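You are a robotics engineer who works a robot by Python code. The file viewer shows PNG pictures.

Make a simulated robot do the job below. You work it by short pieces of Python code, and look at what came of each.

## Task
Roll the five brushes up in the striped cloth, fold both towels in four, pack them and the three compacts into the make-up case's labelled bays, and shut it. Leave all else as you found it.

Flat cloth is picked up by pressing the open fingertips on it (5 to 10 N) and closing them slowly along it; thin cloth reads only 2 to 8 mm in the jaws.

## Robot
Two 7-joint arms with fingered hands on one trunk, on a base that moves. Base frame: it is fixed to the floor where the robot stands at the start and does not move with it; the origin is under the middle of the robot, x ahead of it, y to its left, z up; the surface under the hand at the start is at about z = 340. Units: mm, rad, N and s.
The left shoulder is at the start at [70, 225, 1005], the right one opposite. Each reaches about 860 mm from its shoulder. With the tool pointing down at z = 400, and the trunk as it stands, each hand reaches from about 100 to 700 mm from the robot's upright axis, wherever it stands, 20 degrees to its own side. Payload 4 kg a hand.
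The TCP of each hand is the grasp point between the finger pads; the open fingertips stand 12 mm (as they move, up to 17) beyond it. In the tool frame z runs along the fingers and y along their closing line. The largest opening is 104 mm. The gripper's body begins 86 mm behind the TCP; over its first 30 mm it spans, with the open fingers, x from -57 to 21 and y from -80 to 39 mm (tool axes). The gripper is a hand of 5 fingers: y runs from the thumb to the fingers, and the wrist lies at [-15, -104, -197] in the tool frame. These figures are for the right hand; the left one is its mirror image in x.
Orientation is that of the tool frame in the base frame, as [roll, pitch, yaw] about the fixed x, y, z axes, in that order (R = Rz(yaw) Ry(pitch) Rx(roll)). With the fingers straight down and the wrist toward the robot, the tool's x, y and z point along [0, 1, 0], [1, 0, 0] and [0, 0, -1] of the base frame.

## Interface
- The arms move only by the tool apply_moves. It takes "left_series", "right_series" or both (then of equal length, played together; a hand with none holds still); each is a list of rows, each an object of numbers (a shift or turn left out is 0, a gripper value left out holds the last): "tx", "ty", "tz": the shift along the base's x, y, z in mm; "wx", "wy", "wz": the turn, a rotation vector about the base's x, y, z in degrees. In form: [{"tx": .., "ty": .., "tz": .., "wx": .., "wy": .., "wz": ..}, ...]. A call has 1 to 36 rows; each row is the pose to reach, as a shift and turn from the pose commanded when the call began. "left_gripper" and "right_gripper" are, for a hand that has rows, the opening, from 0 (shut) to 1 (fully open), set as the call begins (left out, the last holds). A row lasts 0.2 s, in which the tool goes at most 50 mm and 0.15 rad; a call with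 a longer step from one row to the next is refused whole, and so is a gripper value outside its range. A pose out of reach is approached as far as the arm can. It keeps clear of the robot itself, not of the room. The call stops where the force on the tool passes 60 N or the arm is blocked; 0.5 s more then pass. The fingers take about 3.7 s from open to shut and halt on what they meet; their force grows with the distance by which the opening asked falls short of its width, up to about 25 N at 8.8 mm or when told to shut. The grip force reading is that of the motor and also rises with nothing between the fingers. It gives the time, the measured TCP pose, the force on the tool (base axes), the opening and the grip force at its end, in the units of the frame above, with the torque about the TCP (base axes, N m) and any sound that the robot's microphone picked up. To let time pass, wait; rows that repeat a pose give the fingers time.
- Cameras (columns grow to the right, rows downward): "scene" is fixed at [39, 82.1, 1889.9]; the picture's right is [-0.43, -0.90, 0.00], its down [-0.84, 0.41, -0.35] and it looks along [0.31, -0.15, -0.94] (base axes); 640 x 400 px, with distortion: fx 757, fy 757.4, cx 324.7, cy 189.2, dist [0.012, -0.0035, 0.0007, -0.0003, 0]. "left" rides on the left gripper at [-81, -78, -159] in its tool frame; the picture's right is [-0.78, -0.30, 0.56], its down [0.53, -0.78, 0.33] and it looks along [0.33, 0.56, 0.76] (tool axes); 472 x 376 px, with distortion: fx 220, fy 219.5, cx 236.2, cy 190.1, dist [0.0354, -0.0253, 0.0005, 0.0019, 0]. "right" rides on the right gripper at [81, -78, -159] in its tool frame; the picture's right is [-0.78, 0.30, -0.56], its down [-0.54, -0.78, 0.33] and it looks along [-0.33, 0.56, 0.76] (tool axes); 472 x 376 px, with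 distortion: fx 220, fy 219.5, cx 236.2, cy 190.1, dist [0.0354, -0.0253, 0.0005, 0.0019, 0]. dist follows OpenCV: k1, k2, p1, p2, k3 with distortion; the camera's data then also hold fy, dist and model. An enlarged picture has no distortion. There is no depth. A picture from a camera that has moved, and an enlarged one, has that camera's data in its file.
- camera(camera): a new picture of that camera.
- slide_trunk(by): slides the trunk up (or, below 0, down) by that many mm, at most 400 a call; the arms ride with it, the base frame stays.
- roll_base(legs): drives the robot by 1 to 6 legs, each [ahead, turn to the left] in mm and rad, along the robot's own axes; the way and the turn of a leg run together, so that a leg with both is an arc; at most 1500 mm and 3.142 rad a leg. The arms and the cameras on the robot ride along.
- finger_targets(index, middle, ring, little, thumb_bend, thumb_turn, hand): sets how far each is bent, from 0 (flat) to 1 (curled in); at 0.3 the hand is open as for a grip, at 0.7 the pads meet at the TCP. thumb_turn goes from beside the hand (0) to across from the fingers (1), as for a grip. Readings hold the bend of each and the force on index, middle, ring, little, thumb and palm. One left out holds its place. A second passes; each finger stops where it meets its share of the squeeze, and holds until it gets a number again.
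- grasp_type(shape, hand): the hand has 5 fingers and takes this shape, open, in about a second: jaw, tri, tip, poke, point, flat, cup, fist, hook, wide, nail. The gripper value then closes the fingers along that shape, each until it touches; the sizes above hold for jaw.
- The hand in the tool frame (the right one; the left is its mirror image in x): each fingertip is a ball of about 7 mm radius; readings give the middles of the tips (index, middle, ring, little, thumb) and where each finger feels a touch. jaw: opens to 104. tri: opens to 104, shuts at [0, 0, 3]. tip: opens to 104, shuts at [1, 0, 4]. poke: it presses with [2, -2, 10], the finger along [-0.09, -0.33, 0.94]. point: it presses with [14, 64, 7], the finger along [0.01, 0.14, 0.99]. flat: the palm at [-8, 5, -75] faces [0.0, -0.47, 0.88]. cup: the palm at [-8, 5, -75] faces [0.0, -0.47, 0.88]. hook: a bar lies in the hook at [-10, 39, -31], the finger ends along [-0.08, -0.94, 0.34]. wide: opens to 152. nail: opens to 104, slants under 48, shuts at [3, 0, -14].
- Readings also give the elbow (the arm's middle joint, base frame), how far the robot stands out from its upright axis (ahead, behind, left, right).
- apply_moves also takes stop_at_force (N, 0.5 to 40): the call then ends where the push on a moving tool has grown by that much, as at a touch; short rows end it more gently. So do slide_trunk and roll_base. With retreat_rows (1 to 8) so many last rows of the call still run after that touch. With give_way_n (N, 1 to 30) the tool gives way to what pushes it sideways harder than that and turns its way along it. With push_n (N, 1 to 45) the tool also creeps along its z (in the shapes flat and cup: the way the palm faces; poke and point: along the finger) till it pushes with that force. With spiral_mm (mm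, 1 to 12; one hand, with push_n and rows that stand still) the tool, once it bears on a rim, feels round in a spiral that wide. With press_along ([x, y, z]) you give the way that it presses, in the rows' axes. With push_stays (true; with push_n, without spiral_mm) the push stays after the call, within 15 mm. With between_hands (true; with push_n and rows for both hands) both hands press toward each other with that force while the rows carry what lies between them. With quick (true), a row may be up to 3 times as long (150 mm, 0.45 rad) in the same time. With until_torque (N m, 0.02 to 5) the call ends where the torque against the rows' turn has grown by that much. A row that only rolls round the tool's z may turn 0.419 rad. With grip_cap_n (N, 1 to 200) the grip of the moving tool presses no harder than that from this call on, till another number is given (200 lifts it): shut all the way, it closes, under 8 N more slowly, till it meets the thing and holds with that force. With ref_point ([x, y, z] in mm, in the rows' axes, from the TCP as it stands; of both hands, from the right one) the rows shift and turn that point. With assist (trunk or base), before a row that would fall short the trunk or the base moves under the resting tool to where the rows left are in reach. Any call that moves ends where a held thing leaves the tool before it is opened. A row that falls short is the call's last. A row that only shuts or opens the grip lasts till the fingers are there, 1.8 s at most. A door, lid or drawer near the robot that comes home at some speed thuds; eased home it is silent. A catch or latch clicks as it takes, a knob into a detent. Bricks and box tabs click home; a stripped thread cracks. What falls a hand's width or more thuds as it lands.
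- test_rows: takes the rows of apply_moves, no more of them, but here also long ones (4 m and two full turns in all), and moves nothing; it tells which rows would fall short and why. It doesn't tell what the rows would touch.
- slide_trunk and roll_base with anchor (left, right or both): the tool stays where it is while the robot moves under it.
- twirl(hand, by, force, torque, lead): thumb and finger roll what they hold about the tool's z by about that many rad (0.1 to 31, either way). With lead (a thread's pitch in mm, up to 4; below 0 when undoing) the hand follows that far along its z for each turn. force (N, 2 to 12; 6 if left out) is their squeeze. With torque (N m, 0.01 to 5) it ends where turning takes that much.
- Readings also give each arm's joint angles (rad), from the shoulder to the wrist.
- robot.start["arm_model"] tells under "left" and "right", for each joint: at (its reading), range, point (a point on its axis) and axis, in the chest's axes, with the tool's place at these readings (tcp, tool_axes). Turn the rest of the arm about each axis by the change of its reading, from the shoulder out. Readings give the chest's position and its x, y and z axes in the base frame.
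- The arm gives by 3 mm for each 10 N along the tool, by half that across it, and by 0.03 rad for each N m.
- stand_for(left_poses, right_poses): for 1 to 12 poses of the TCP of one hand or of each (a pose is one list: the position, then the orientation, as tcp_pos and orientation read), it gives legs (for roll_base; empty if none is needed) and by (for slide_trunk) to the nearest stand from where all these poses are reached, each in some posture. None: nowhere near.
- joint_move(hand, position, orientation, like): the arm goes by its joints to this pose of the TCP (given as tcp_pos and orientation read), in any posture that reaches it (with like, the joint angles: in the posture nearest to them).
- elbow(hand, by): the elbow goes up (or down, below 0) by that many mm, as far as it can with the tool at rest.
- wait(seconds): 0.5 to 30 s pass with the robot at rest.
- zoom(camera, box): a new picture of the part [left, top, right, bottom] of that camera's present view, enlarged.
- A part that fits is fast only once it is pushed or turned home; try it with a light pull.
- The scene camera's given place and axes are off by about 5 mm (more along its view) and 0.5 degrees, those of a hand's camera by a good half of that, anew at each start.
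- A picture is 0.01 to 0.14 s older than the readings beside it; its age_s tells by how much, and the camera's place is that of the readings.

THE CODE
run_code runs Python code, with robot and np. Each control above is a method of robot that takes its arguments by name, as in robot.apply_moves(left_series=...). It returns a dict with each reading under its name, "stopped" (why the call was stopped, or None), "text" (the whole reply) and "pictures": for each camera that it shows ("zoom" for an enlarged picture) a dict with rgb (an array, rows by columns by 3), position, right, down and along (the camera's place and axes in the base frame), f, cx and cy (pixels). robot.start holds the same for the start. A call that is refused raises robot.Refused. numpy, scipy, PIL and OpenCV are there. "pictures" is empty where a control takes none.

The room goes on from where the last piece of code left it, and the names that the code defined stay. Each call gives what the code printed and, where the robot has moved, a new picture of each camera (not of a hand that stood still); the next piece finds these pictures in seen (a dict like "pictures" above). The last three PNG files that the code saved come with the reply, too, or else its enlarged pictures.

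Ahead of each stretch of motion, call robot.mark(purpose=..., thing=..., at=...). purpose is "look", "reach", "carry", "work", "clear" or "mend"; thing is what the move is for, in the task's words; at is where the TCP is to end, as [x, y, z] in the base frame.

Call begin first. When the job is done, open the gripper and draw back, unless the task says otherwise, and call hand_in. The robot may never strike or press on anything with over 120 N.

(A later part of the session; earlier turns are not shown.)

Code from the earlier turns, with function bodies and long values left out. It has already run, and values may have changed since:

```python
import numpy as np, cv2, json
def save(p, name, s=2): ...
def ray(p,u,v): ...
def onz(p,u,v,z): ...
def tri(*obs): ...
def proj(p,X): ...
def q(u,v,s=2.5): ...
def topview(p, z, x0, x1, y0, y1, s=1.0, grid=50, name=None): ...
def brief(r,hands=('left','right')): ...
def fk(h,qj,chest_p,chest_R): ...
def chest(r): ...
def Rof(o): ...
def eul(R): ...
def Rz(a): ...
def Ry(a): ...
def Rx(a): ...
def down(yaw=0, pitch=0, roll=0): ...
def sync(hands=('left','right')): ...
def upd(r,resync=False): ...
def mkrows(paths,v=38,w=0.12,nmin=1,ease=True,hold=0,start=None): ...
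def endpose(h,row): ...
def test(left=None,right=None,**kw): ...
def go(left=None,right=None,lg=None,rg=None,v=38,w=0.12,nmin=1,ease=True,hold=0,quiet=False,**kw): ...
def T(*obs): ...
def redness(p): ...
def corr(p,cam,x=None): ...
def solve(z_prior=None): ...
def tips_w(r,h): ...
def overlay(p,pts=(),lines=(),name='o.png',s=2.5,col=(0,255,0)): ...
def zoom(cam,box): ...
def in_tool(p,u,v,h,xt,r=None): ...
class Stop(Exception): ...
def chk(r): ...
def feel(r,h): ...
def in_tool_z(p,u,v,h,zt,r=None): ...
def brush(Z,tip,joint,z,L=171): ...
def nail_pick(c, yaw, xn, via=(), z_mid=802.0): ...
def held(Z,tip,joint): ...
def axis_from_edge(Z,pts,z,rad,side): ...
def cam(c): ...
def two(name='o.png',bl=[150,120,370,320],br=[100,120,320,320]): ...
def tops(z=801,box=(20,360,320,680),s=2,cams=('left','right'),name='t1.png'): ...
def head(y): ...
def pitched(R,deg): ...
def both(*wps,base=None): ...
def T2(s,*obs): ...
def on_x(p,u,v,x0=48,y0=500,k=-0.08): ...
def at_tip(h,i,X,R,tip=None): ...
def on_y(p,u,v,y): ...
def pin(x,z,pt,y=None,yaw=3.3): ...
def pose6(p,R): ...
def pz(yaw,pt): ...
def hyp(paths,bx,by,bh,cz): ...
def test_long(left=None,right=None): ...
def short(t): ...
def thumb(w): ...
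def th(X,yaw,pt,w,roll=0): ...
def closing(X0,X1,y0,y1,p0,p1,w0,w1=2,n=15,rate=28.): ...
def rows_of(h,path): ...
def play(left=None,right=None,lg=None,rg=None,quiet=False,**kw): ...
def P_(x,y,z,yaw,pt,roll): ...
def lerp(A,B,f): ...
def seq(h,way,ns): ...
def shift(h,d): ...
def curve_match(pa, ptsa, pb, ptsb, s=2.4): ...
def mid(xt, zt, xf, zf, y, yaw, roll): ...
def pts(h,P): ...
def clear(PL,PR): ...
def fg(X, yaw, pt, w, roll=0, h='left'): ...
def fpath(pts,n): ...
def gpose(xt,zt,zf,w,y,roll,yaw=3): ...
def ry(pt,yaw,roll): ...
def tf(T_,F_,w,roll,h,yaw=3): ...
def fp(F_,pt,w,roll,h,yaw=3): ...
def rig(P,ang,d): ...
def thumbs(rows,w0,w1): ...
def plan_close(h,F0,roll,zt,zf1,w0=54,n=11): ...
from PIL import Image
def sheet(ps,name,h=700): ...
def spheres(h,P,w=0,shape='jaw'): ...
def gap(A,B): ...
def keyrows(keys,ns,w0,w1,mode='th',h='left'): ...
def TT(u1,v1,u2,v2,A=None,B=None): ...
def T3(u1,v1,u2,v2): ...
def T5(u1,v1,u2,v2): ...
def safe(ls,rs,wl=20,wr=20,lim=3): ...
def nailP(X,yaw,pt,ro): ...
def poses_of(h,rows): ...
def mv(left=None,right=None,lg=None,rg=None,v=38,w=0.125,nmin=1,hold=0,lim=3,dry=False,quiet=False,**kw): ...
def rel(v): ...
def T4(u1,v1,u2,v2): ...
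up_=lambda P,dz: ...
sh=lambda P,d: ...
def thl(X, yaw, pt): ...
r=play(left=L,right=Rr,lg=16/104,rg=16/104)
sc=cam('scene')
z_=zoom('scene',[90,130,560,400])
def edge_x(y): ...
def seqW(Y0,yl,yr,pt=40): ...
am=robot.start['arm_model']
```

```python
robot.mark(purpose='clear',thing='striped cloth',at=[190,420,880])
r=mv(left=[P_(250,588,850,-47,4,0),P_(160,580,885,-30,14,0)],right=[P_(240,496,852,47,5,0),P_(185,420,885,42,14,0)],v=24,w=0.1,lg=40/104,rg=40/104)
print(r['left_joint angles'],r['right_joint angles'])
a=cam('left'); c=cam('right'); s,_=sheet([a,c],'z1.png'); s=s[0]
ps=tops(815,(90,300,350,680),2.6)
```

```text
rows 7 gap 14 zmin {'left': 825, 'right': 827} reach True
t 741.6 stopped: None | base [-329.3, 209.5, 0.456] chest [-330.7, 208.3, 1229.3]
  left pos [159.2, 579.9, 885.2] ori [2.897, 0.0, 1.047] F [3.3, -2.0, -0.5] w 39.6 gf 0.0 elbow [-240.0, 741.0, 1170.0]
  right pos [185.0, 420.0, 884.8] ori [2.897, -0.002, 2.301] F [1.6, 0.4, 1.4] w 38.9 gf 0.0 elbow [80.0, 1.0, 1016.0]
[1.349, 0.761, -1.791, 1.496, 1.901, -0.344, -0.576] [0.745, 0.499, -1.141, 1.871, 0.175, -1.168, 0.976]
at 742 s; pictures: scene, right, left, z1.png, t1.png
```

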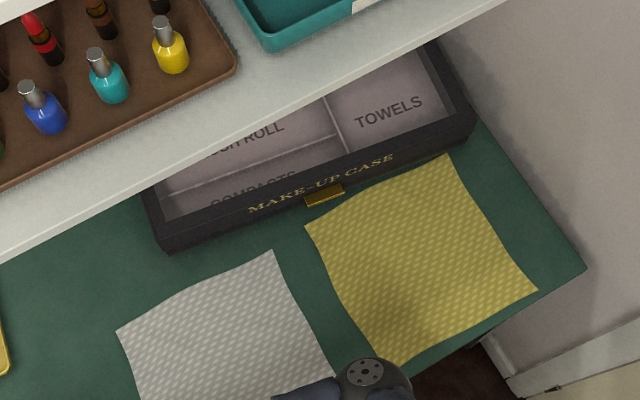

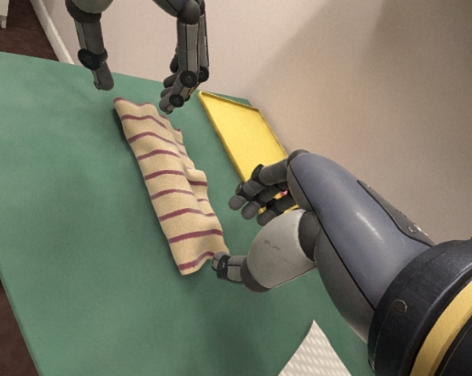

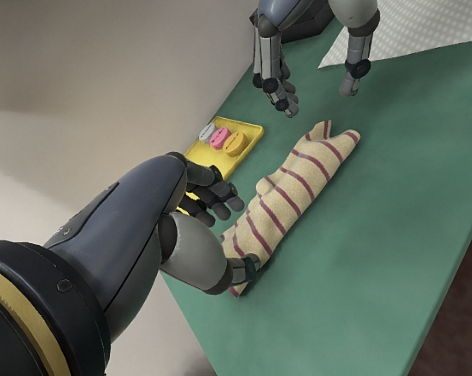

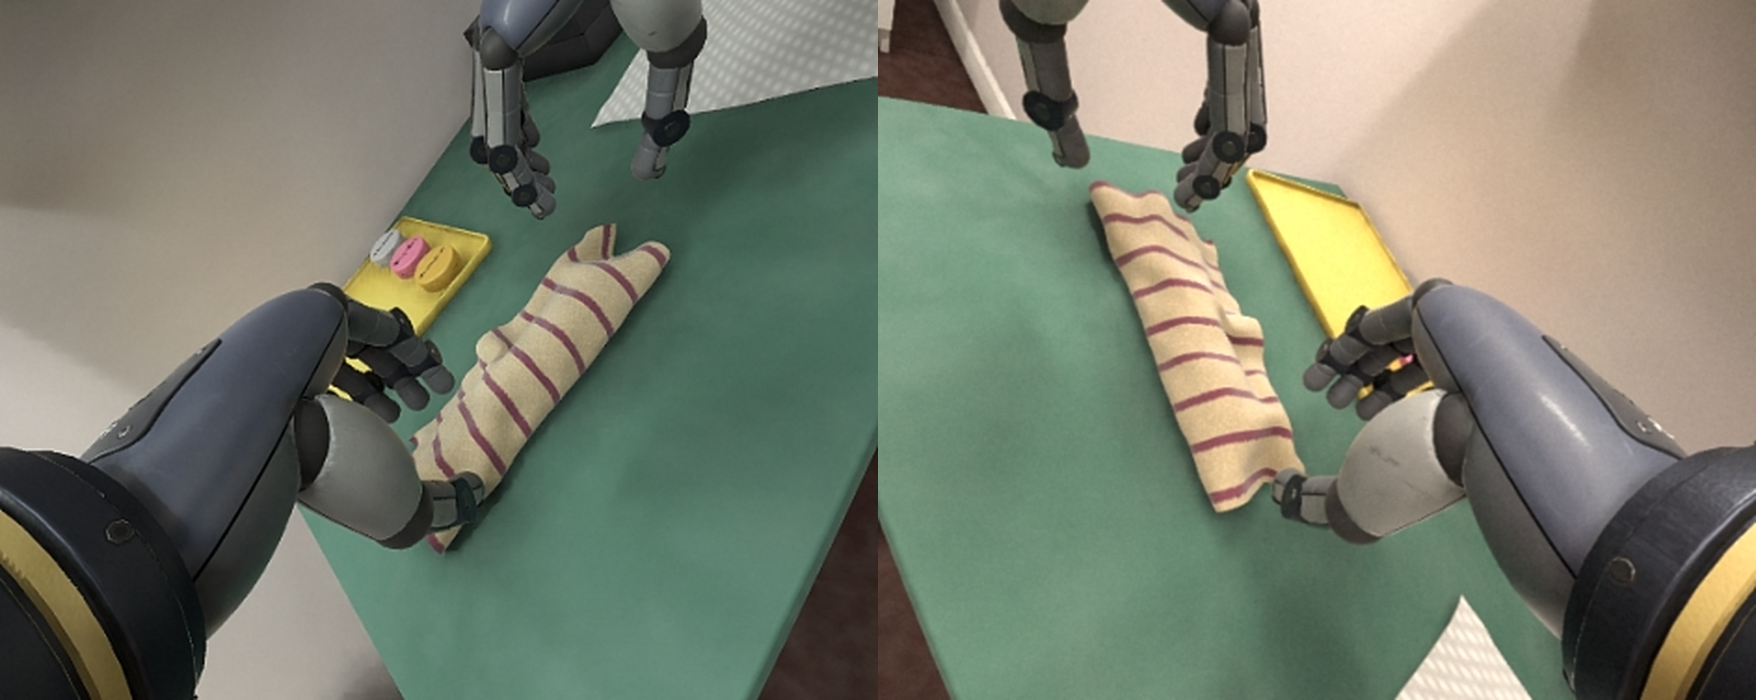

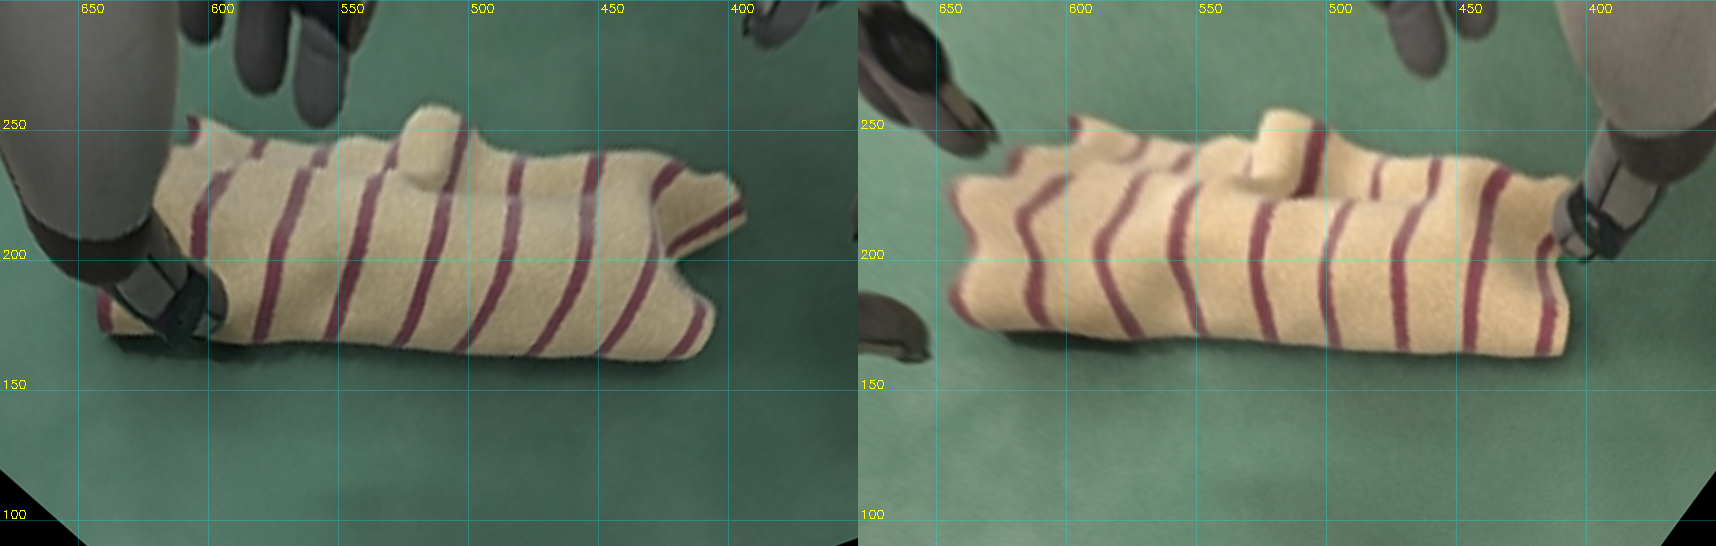

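```python
a=zoom('left',[200,105,380,305]); c=zoom('right',[95,85,265,285]); s,_=sheet([a,c],'z1.png'); s=s[0]
def towel_seq(NL,NR,Y0,ypl,ypr,yl,yr,pt=40):
    NL=np.array(NL,float);NR=np.array(NR,float)
    yL=NL[1]-15;yR=NR[1]+15
    xn=edge_x(Y0)-8
    L=[fg((NL[0]+28,yL,809),ypl,35,62),fg((edge_x(yL)+4,yL,809),ypl,35,62),th((edge_x(yL)-11,yL,806),ypl,50,0),th((edge_x(yL)+90,yL,980),ypl-5,42,0),th((xn+195,(Y0+yL)/2+30,1050),(yl+ypl)/2,40,0),th((xn+224,Y0+18,1050),yl,pt,0),th((xn+234,Y0-107,930),yl,pt,0),th((xn+224,Y0+18,813),yl,pt,0)]
    R=[fg((NR[0]+28,yR,809),min(ypr,15),35,62,0,'right'),fg((edge_x(yR)+4,yR,809),min(ypr,15),35,62,0,'right'),th((edge_x(yR)-11,yR,806),ypr,50,0),th((edge_x(yR)+90,yR,980),ypr-5,42,0),th((xn+36,(Y0+yL)/2-130,1050),(yr+ypr)/2,40,0),th((xn,Y0,1050),yr,pt,0),th((xn+10,Y0-125,930),yr,pt,0),th((xn,Y0,813),yr,pt,0)]
    return L,R
def rep(L,Rr,b):
    t=test_long(left=hyp(L,*b),right=hyp(Rr,*b))
    import re
    t=re.sub(r'; (another posture|no clear|the last pose|with assist|it does)[^)]*\)',')',t)
    return min(round(gap(spheres('left',A,0),spheres('right',B,0))) for A,B in zip(L,Rr)),t
for hd in (-0.2,-0.45):
  for cz in (1229,1130):
    print('white',hd,cz,rep(*towel_seq((84,251),(99,-1),130,0,35,-65,-28),(-329,209.5,hd,cz)))
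    print('white20',hd,cz,rep(*towel_seq((84,251),(99,-1),20,0,25,-65,-38),(-329,209.5,hd,cz)))
    print('yellow',hd,cz,rep(*towel_seq((110,-58),(124,-311),-150,-20,5,-80,-55),(-329,209.5,hd,cz)))
```

```text
white -0.2 1229 (59, 'right hand would fall short: row 5 (row 5: joint 4 at its end (1 is at the shoulder); short by 3.0 mm and 0.017 rad)')
white20 -0.2 1229 (59, 'every row is in reach')
yellow -0.2 1229 (89, "left hand would fall short: row 1, 7, 8 (row 1: the arm would meet the robot's body; short by 7.0 mm and 0.017 rad)")
white -0.2 1130 (59, 'right hand would fall short: row 5, 6, 7, 8 (row 5: joint 4 at its end (1 is at the shoulder); short by 30.0 mm and 0.14 rad)')
white20 -0.2 1130 (59, 'right hand would fall short: row 5, 6, 7 (row 5: joint 4 at its end (1 is at the shoulder); short by 28.0 mm and 0.14 rad)')
yellow -0.2 1130 (89, 'left hand would fall short: row 7, 8 (row 7: the arm is stretched; short by 125.0 mm and 0.0 rad)')
white -0.45 1229 (59, 'left hand would fall short: row 5 (row 5: joint 4 at its end (1 is at the shoulder); short by 128.0 mm and 0.489 rad)')
white20 -0.45 1229 (59, 'every row is in reach')
yellow -0.45 1229 (89, 'left hand would fall short: row 7, 8 (row 7: joint 4 at its end (1 is at the shoulder); short by 52.0 mm and 0.0 rad)')
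white -0.45 1130 (59, "left hand would fall short: row 4, 5, 6, 7 (row 4: the arm would meet the robot's body; short by 148.0 mm and 0.122 rad) | right hand would fall short: row 8 (row 8: the arm would meet the robot's body; short by 48.0 mm and 0.0 rad)")
white20 -0.45 1130 (59, "left hand would fall short: row 4, 5, 6 (row 4: the arm would meet the robot's body; short by 148.0 mm and 0.122 rad)")
yellow -0.45 1130 (89, 'left hand would fall short: row 7 (row 7: the arm is stretched; short by 21.0 mm and 0.0 rad)')
at 742 s; pictures: scene, z1.png
```

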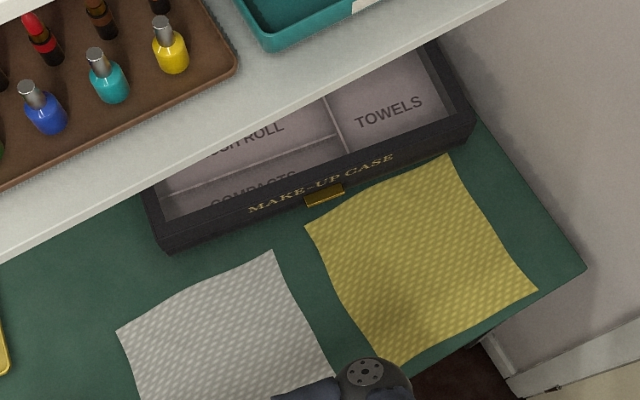

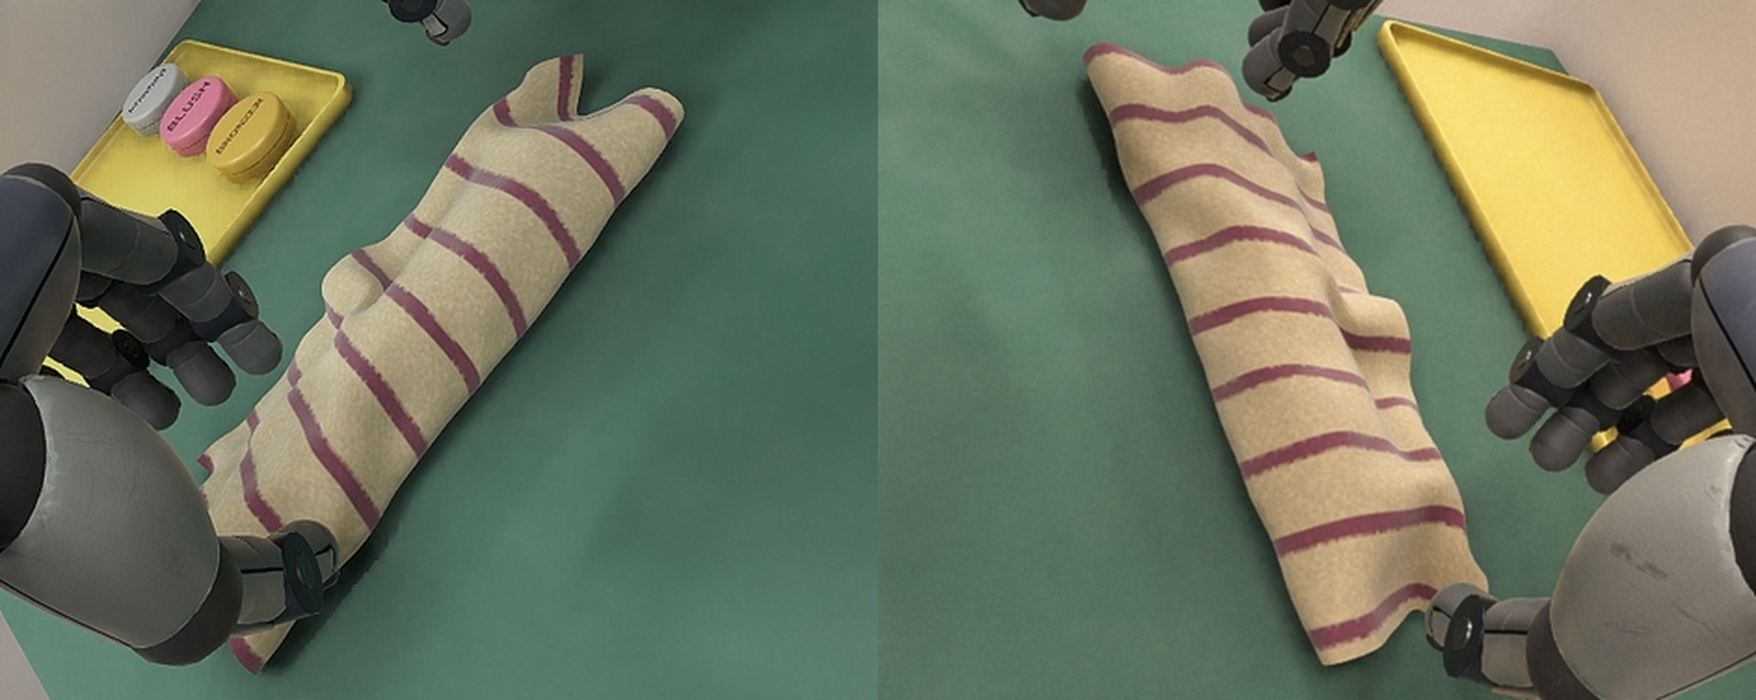

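```python
robot.mark(purpose='reach',thing='white towel',at=[218,116,885])
r=robot.roll_base(legs=[[0,-0.556]]); upd(r,True); brief(r)
print(r['left_joint angles'],r['right_joint angles'])
ps=tops(801,(20,380,-60,330),2.0)
b=r['robot x, y, heading']
for cz in (1229,1280):
  for Y0,yr in ((140,-28),(130,-32)):
    print(cz,Y0,rep(*towel_seq((84,251),(99,-1),Y0,0,35,-65,yr),(*b,cz)))
```

```text
t 743.7 stopped: None | base [-330.2, 207.5, -0.108] chest [-330.9, 209.0, 1229.4]
  left pos [282.8, 261.2, 885.1] ori [2.897, 0.002, 0.483] F [1.9, -3.1, 0.2] w 39.6 gf 0.1 elbow [30.0, 609.0, 1169.0]
  right pos [217.9, 113.1, 885.0] ori [2.899, -0.002, 1.737] F [0.5, -2.2, -0.1] w 38.9 gf 0.2 elbow [-94.0, -186.0, 1015.0]
[1.347, 0.759, -1.787, 1.491, 1.902, -0.349, -0.578] [0.745, 0.497, -1.14, 1.871, 0.175, -1.169, 0.974]
1229 140 (59, 'right hand would fall short: row 5, 6, 7 (row 5: joint 4 at its end (1 is at the shoulder); short by 28.0 mm and 0.122 rad)')
1229 130 (59, 'right hand would fall short: row 5, 6 (row 5: joint 4 at its end (1 is at the shoulder); short by 27.0 mm and 0.122 rad)')
1280 140 (59, 'every row is in reach')
1280 130 (59, 'every row is in reach')
at 744 s; pictures: scene, right, left, t1.png
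```

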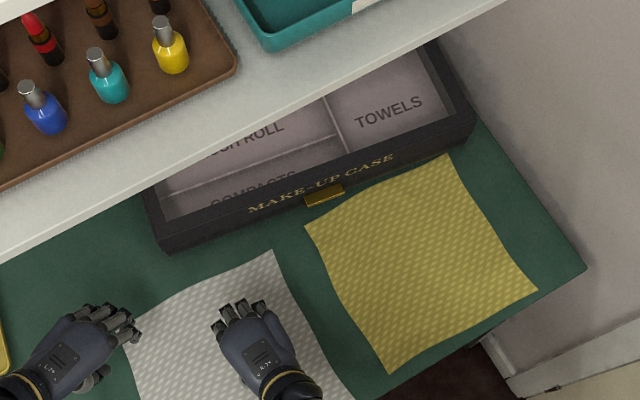

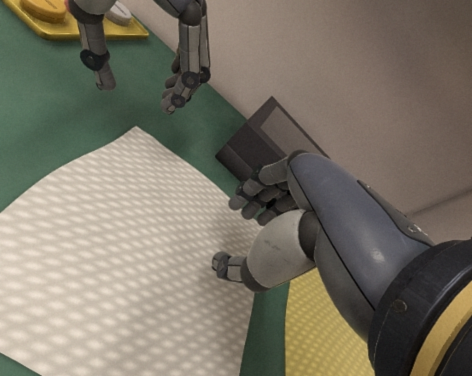

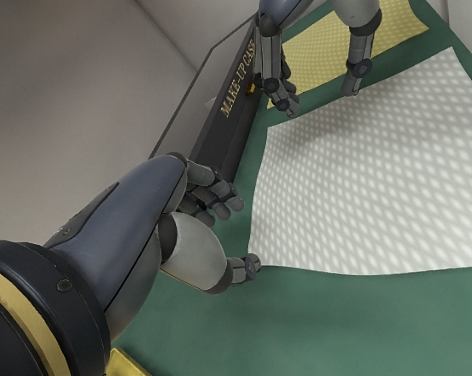

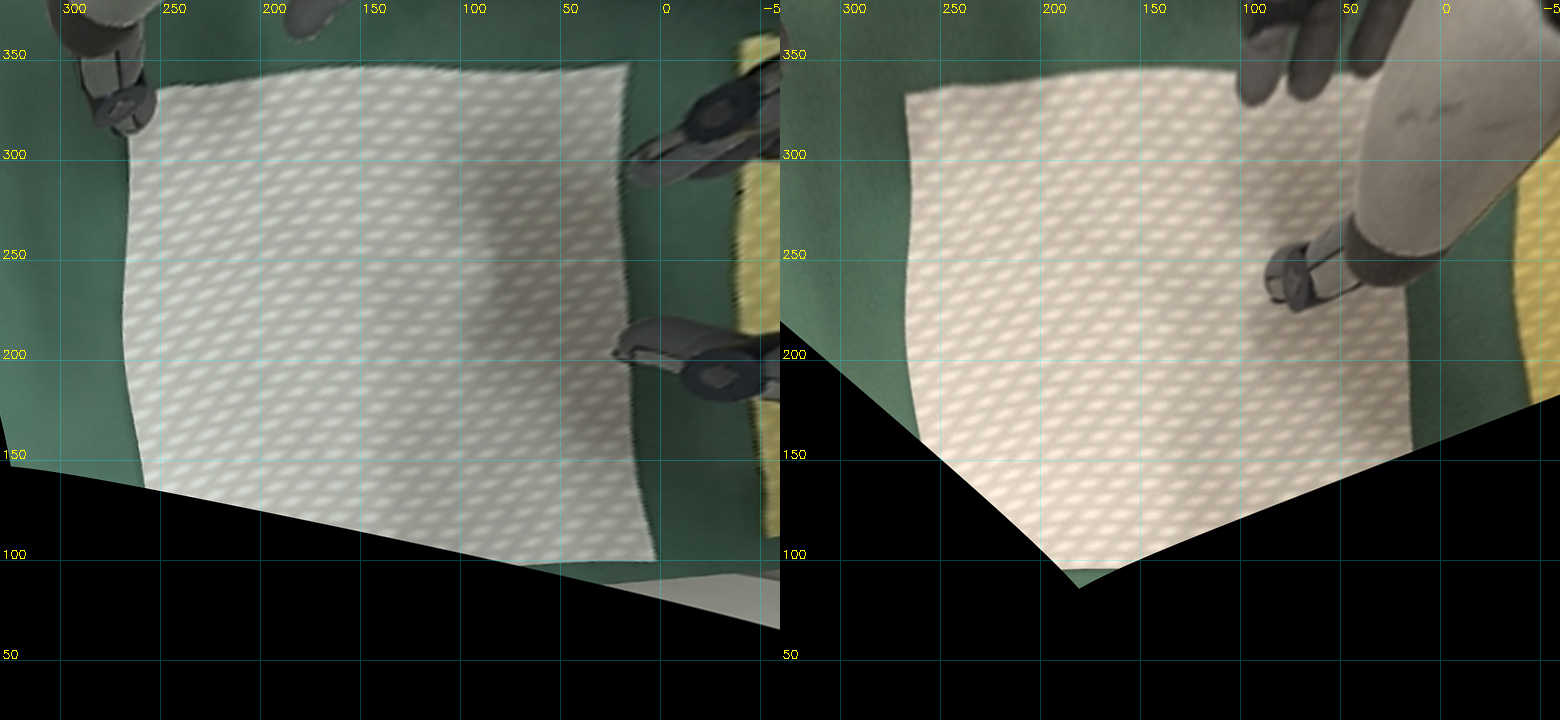

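```python
robot.mark(purpose='reach',thing='white towel',at=[98,14,806])
Lw=[fg((135,238,885),-8,32,62),fg((114,235,858),0,35,62),fg((113,235,826),0,35,62)]
Rw=[fg((140,35,885),12,32,62,0,'right'),fg((128,21,858),12,35,62,0,'right'),fg((127,21,826),12,35,62,0,'right')]
r=mv(left=Lw,right=Rw,lg=62/104,rg=62/104,v=30,w=0.125)
print(tips_w(r,'left').round(1)); print(tips_w(r,'right').round(1))
ps=tops(801,(20,250,-60,330),2.0)
```

```text
rows 12 gap 40 zmin {'left': 776, 'right': 776} reach True
t 747.5 stopped: None | base [-330.2, 207.5, -0.108] chest [-330.9, 208.1, 1229.3]
  left pos [79.1, 232.1, 807.5] ori [2.532, 0.003, 1.567] F [2.9, -4.8, 0.9] w 61.4 gf 0.0 elbow [-188.0, 550.0, 928.0]
  right pos [93.9, 16.1, 808.4] ori [2.532, 0.003, 1.783] F [-2.0, -0.6, 1.5] w 60.3 gf 0.0 elbow [-282.0, -269.0, 1009.0]
[[112.  226.1 825.9]
 [113.  243.2 826.2]
 [110.5 260.4 829.3]
 [101.7 272.6 836.6]
 [ 48.6 232.  782.8]]
[[125.2  28.8 827.5]
 [129.2  12.3 827.2]
 [130.7  -4.4 829.9]
 [128.9 -20.6 842.3]
 [ 64.1   9.7 783.8]]
at 748 s; pictures: scene, right, left, t1.png
```

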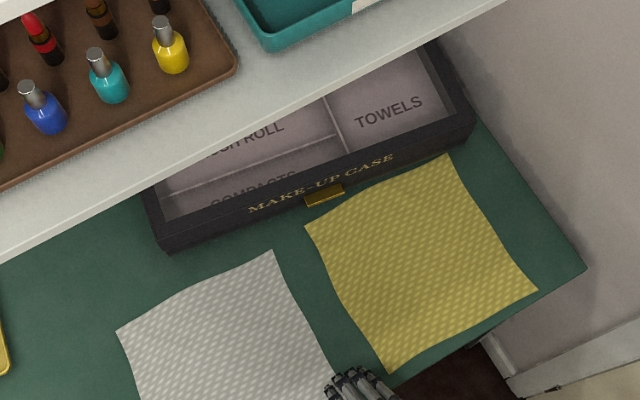

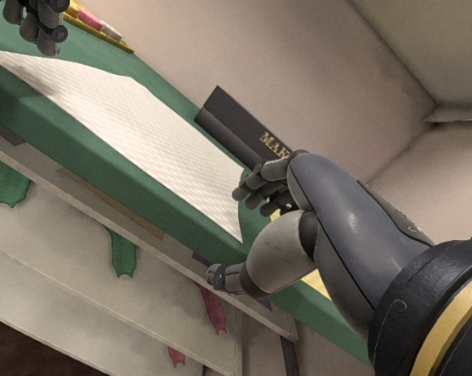

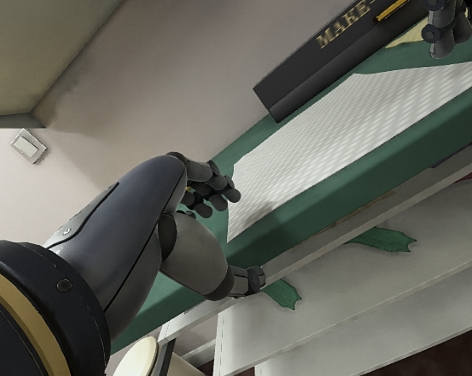

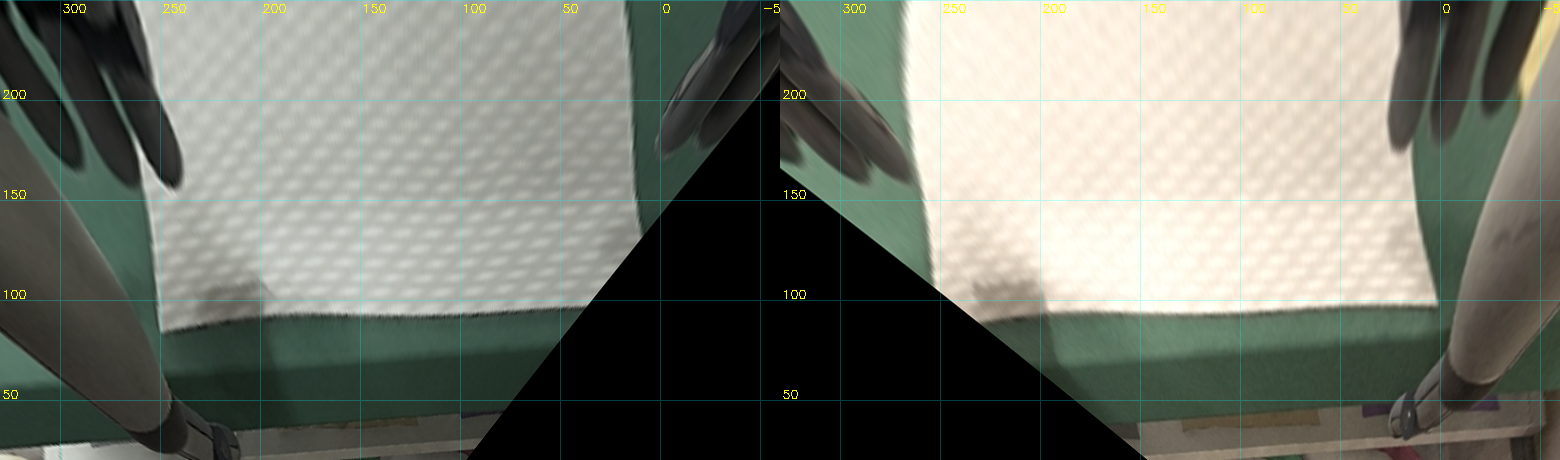

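```python
robot.mark(purpose='work',thing='white towel',at=[54,16,788])
L,_=keyrows([((113,235,826),0,35,0),((113,235,811),0,35,0),((112,235,807.2),0,35,0),((70,232,807.2),0,35,0)],[2,2,6],62,62,'fg','left')
Rr,_=keyrows([((127,21,826),12,35,0),((127,24,810),12,35,0),((126,24,806.2),12,35,0),((87,21,806.2),12,35,0)],[2,2,6],62,62,'fg','right')
r=play(left=L,right=Rr)
print(tips_w(r,'left').round(1)); print(tips_w(r,'right').round(1)); feel(r,'left'); feel(r,'right')
a=zoom('left',[150,110,350,310]); c=zoom('right',[120,110,320,310]); s,_=sheet([a,c],'z1.png'); s=s[0]
```

```text
t 750.0 stopped: None | base [-330.2, 207.5, -0.108] chest [-331.1, 208.0, 1229.5]
  left pos [36.2, 229.1, 788.6] ori [2.531, 0.003, 1.567] F [2.5, -5.9, -0.5] w 61.6 gf 0.1 elbow [-212.0, 550.0, 925.0]
  right pos [54.1, 15.5, 788.5] ori [2.532, 0.003, 1.783] F [-0.4, -0.9, 2.0] w 61.6 gf 0.1 elbow [-308.0, -270.0, 1011.0]
[[ 69.1 223.1 807. ]
 [ 70.1 240.2 807.4]
 [ 67.6 257.4 810.4]
 [ 60.2 271.6 818.9]
 [  5.7 229.  763.8]]
[[ 85.2  29.2 807.1]
 [ 88.4  11.6 806.7]
 [ 90.9  -5.  810. ]
 [ 89.1 -21.2 822.4]
 [ 24.3   9.1 763.9]]
  forces [0.1, 0.1, 0.0, 0.1, 0.0, 0.0] touch None w 61.6 gf 0.1
  forces [0.0, 0.6, 0.1, 0.1, 0.1, 0.0] touch [None, [-10.7, 37.5, 11.8], None, None, None] w 61.6 gf 0.1
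at 750 s; pictures: scene, right, left, z1.png
```

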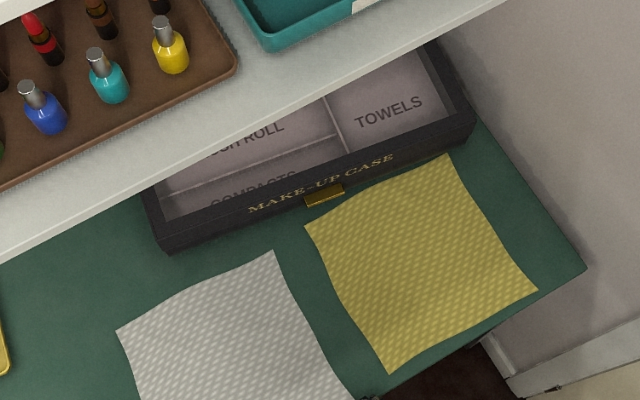

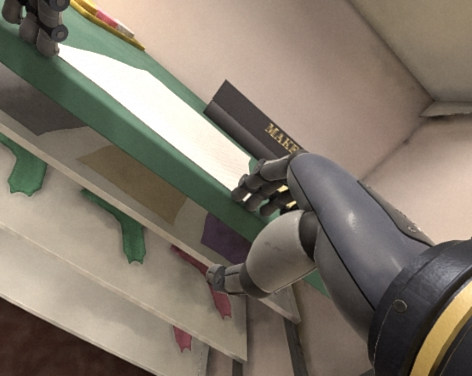

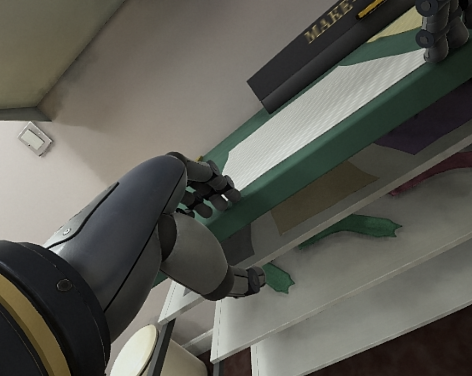

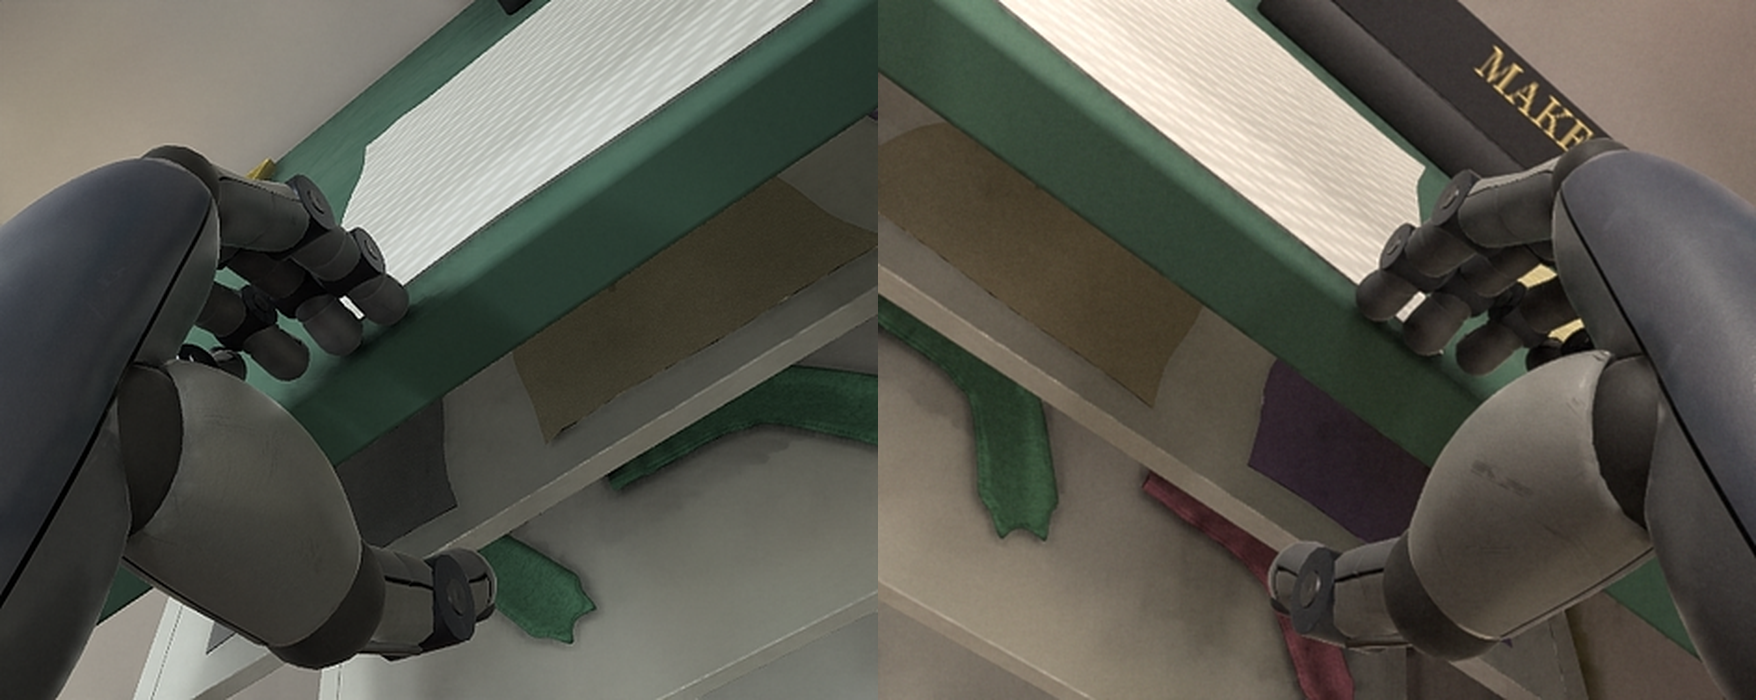

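```python
robot.mark(purpose='mend',thing='white towel',at=[79,232,788])
L,_=keyrows([((70,232,807.2),0,35,0),((78,232,815),0,35,0),((108,234,815),0,35,0),((114,234,807),0,35,0)],[1,2,2],62,62,'fg','left')
Rr,_=keyrows([((87,21,806.2),12,35,0),((95,22,814),12,35,0),((122,26,814),12,35,0),((128,26,806.5),12,35,0)],[1,2,2],62,62,'fg','right')
r=play(left=L,right=Rr,quiet=True)
print(r['left_contact_force'],r['right_contact_force'])
z0=dict(tx=0.,ty=0.,tz=0.)
r=robot.apply_moves(left_series=[z0]*3,right_series=[z0]*3,push_n=6,press_along=[0,0,-1]); upd(r); brief(r)
print(tips_w(r,'left').round(1)); print(tips_w(r,'right').round(1)); feel(r,'left'); feel(r,'right')
a=zoom('left',[170,150,270,250]); c=zoom('right',[210,140,310,240]); s,_=sheet([a,c],'z1.png'); s=s[0]
```

```text
[0.4, -6.1, 2.9] [-2.0, -2.4, 5.0]
t 753.4 stopped: None | base [-330.2, 207.5, -0.108] chest [-331.7, 208.1, 1229.2]
  left pos [79.7, 230.9, 787.7] ori [2.527, 0.001, 1.568] F [1.1, -5.9, 4.3] w 62.3 gf 0.1 elbow [-192.0, 547.0, 925.0]
  right pos [94.4, 21.2, 788.7] ori [2.529, 0.004, 1.783] F [-2.6, -2.6, 6.2] w 62.3 gf 0.0 elbow [-281.0, -260.0, 998.0]
[[113.5 224.3 807.1]
 [113.3 241.9 807.6]
 [111.  259.2 809.7]
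 [104.3 271.5 817.6]
 [ 49.3 230.9 762.8]]
[[125.7  34.3 806.9]
 [129.1  17.5 807.6]
 [131.1   0.7 810.3]
 [129.3 -15.4 822.7]
 [ 64.6  14.8 764. ]]
  forces [0.1, 0.0, 0.0, 0.0, 0.0, 0.0] touch None w 62.3 gf 0.1
  forces [0.0, 0.0, 0.1, 0.0, 0.0, 0.0] touch None w 62.3 gf 0.0
at 753 s; pictures: scene, right, left, z1.png
```

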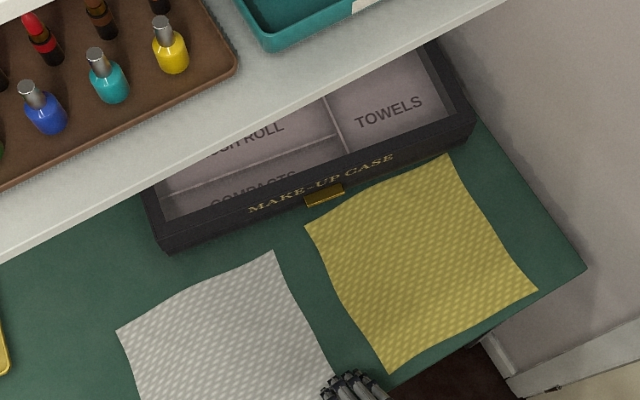

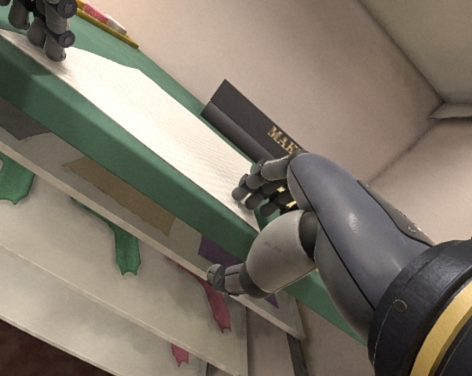

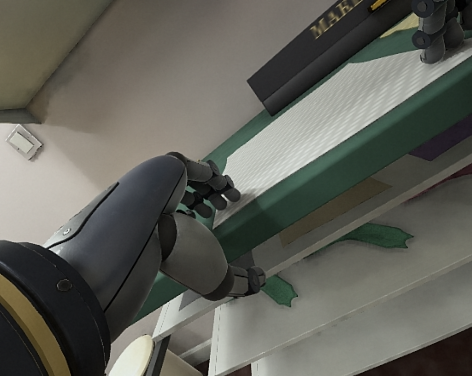

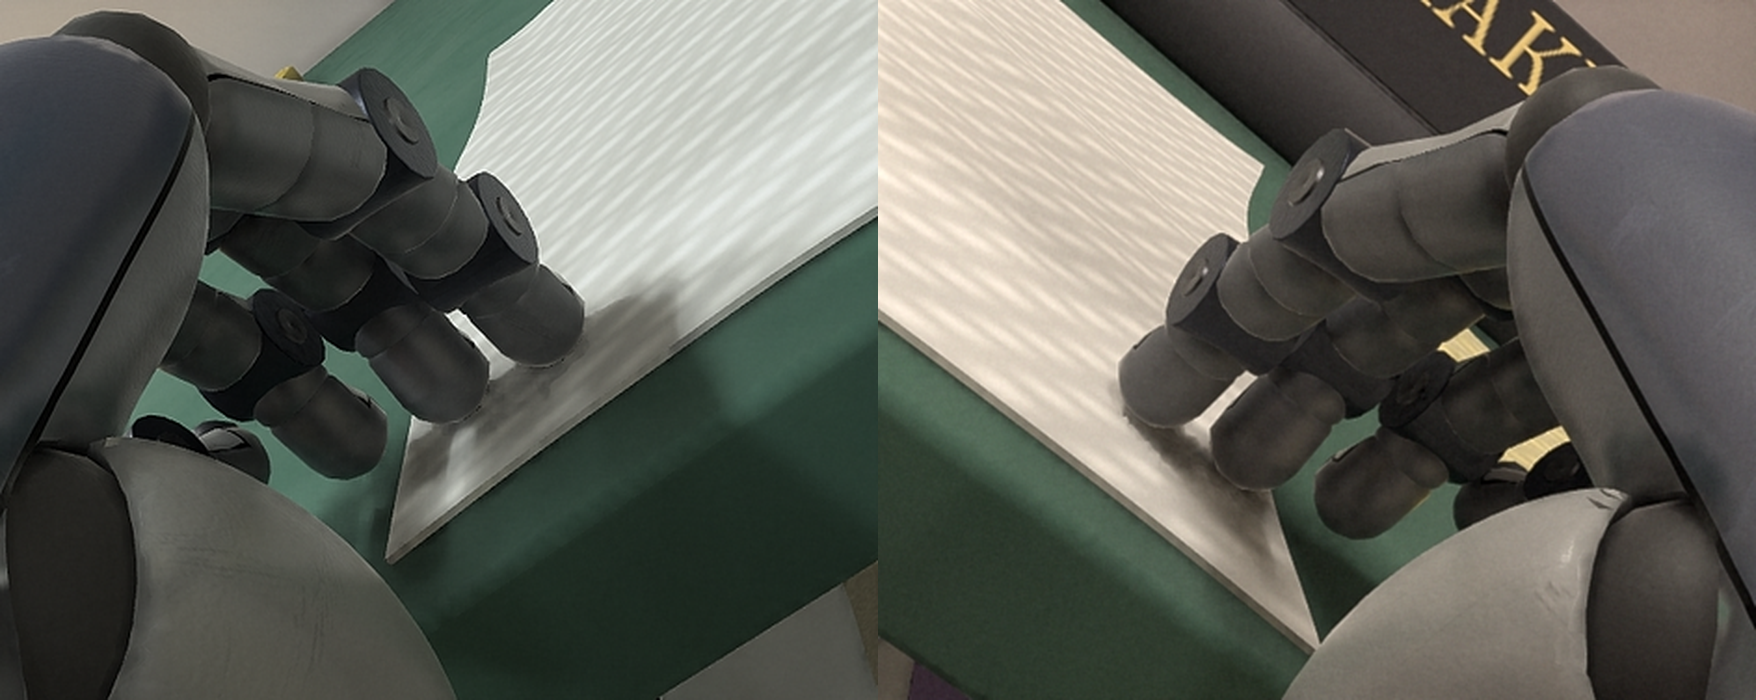

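```python
robot.mark(purpose='work',thing='white towel',at=[54,18,788])
Ls=[rel((-5*(i+1),-0.4*(i+1),0)) for i in range(4)]
r=robot.apply_moves(left_series=Ls,right_series=Ls,push_n=7,press_along=[0,0,-1]); upd(r); brief(r)
print(tips_w(r,'left').round(1)); print(tips_w(r,'right').round(1)); feel(r,'left'); feel(r,'right')
a=zoom('left',[170,150,270,250]); c=zoom('right',[210,140,310,240]); s,_=sheet([a,c],'z1.png'); s=s[0]
```

```text
t 754.7 stopped: None | base [-330.1, 207.5, -0.108] chest [-331.1, 208.2, 1229.2]
  left pos [62.6, 229.8, 786.9] ori [2.522, -0.003, 1.569] F [6.1, -5.0, 7.2] w 62.9 gf 0.1 elbow [-203.0, 546.0, 924.0]
  right pos [76.7, 19.7, 787.3] ori [2.526, 0.004, 1.782] F [3.1, -0.4, 6.0] w 63.8 gf 0.0 elbow [-294.0, -263.0, 1002.0]
[[ 96.7 224.1 807.1]
 [ 98.3 240.5 807. ]
 [ 93.8 258.1 809.2]
 [ 85.2 271.3 816.5]
 [ 32.3 229.8 761.9]]
[[110.7  33.4 807.3]
 [112.9  16.4 807.1]
 [113.4  -0.9 809. ]
 [111.4 -17.  821.4]
 [ 47.   13.3 762.5]]
  forces [0.0, 0.1, 0.0, 0.0, 0.0, 0.0] touch None w 62.9 gf 0.1
  forces [0.1, 0.1, 0.1, 0.0, 0.0, 0.0] touch None w 63.8 gf 0.0
at 755 s; pictures: scene, right, left, z1.png
```

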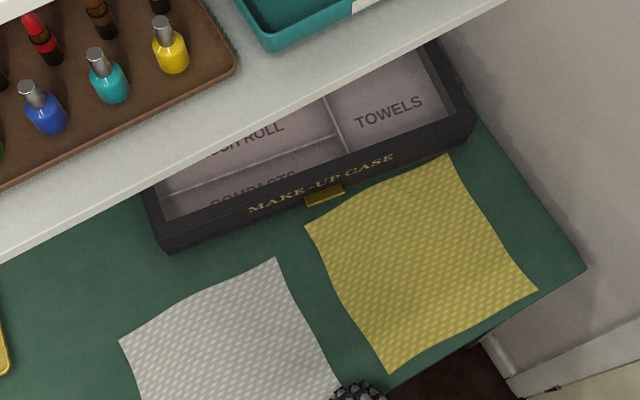

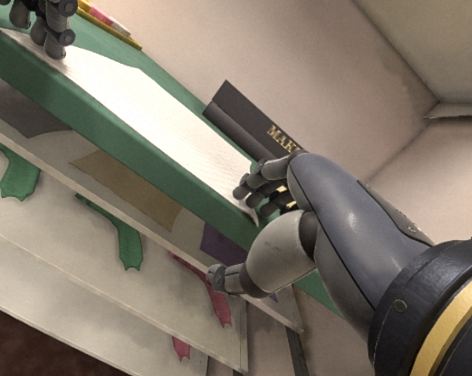

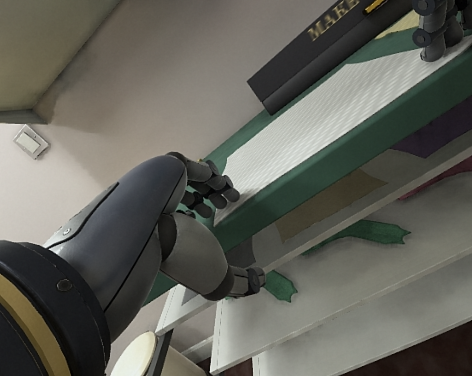

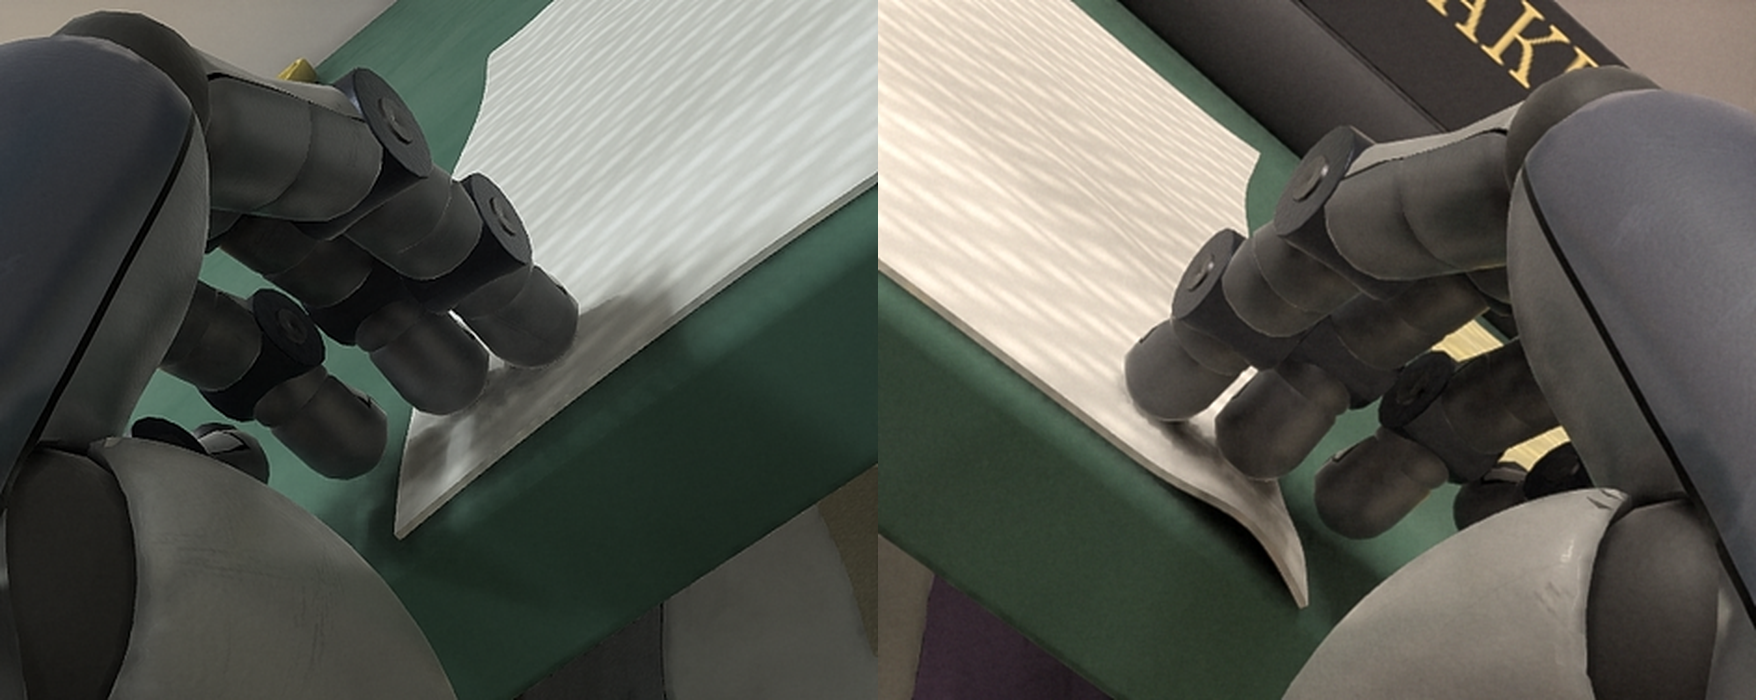

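```python
Ls=[rel((-27*f,-2*f,0)) for f in (0.2,0.45,0.7,0.9,1)]; Rs=[rel((-25*f,-2*f,0)) for f in (0.2,0.45,0.7,0.9,1)]
r=robot.apply_moves(left_series=Ls,right_series=Rs); upd(r); brief(r)
print(tips_w(r,'left').round(1)); print(tips_w(r,'right').round(1)); feel(r,'left'); feel(r,'right')
a=zoom('left',[170,150,290,290]); c=zoom('right',[190,140,310,280]); s,_=sheet([a,c],'z1.png'); s=s[0]
Image.fromarray(topview(cam('scene'),801,30,430,-400,350,2.0)).save('t1.png')
```

```text
t 756.2 stopped: None | base [-330.2, 207.5, -0.108] chest [-331.1, 208.4, 1229.2]
  left pos [36.5, 228.1, 787.6] ori [2.519, -0.003, 1.571] F [8.2, -3.2, 9.1] w 62.7 gf 0.1 elbow [-219.0, 546.0, 923.0]
  right pos [52.0, 17.9, 788.6] ori [2.522, 0.0, 1.782] F [5.3, -0.9, 7.9] w 60.7 gf 0.0 elbow [-311.0, -268.0, 1009.0]
[[ 69.2 221.7 806.3]
 [ 70.7 239.5 806.3]
 [ 67.5 256.4 810. ]
 [ 60.3 270.5 818.4]
 [  6.3 228.1 762.5]]
[[ 80.5  29.9 805.8]
 [ 87.2  13.1 807.4]
 [ 88.6  -2.8 810.3]
 [ 86.6 -19.  822.6]
 [ 22.4  11.7 763.7]]
  forces [0.1, 0.1, 0.0, 0.0, 0.0, 0.0] touch None w 62.7 gf 0.1
  forces [0.0, 0.1, 0.0, 0.0, 0.0, 0.0] touch None w 60.7 gf 0.0
at 756 s; pictures: scene, right, left, z1.png, t1.png
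```

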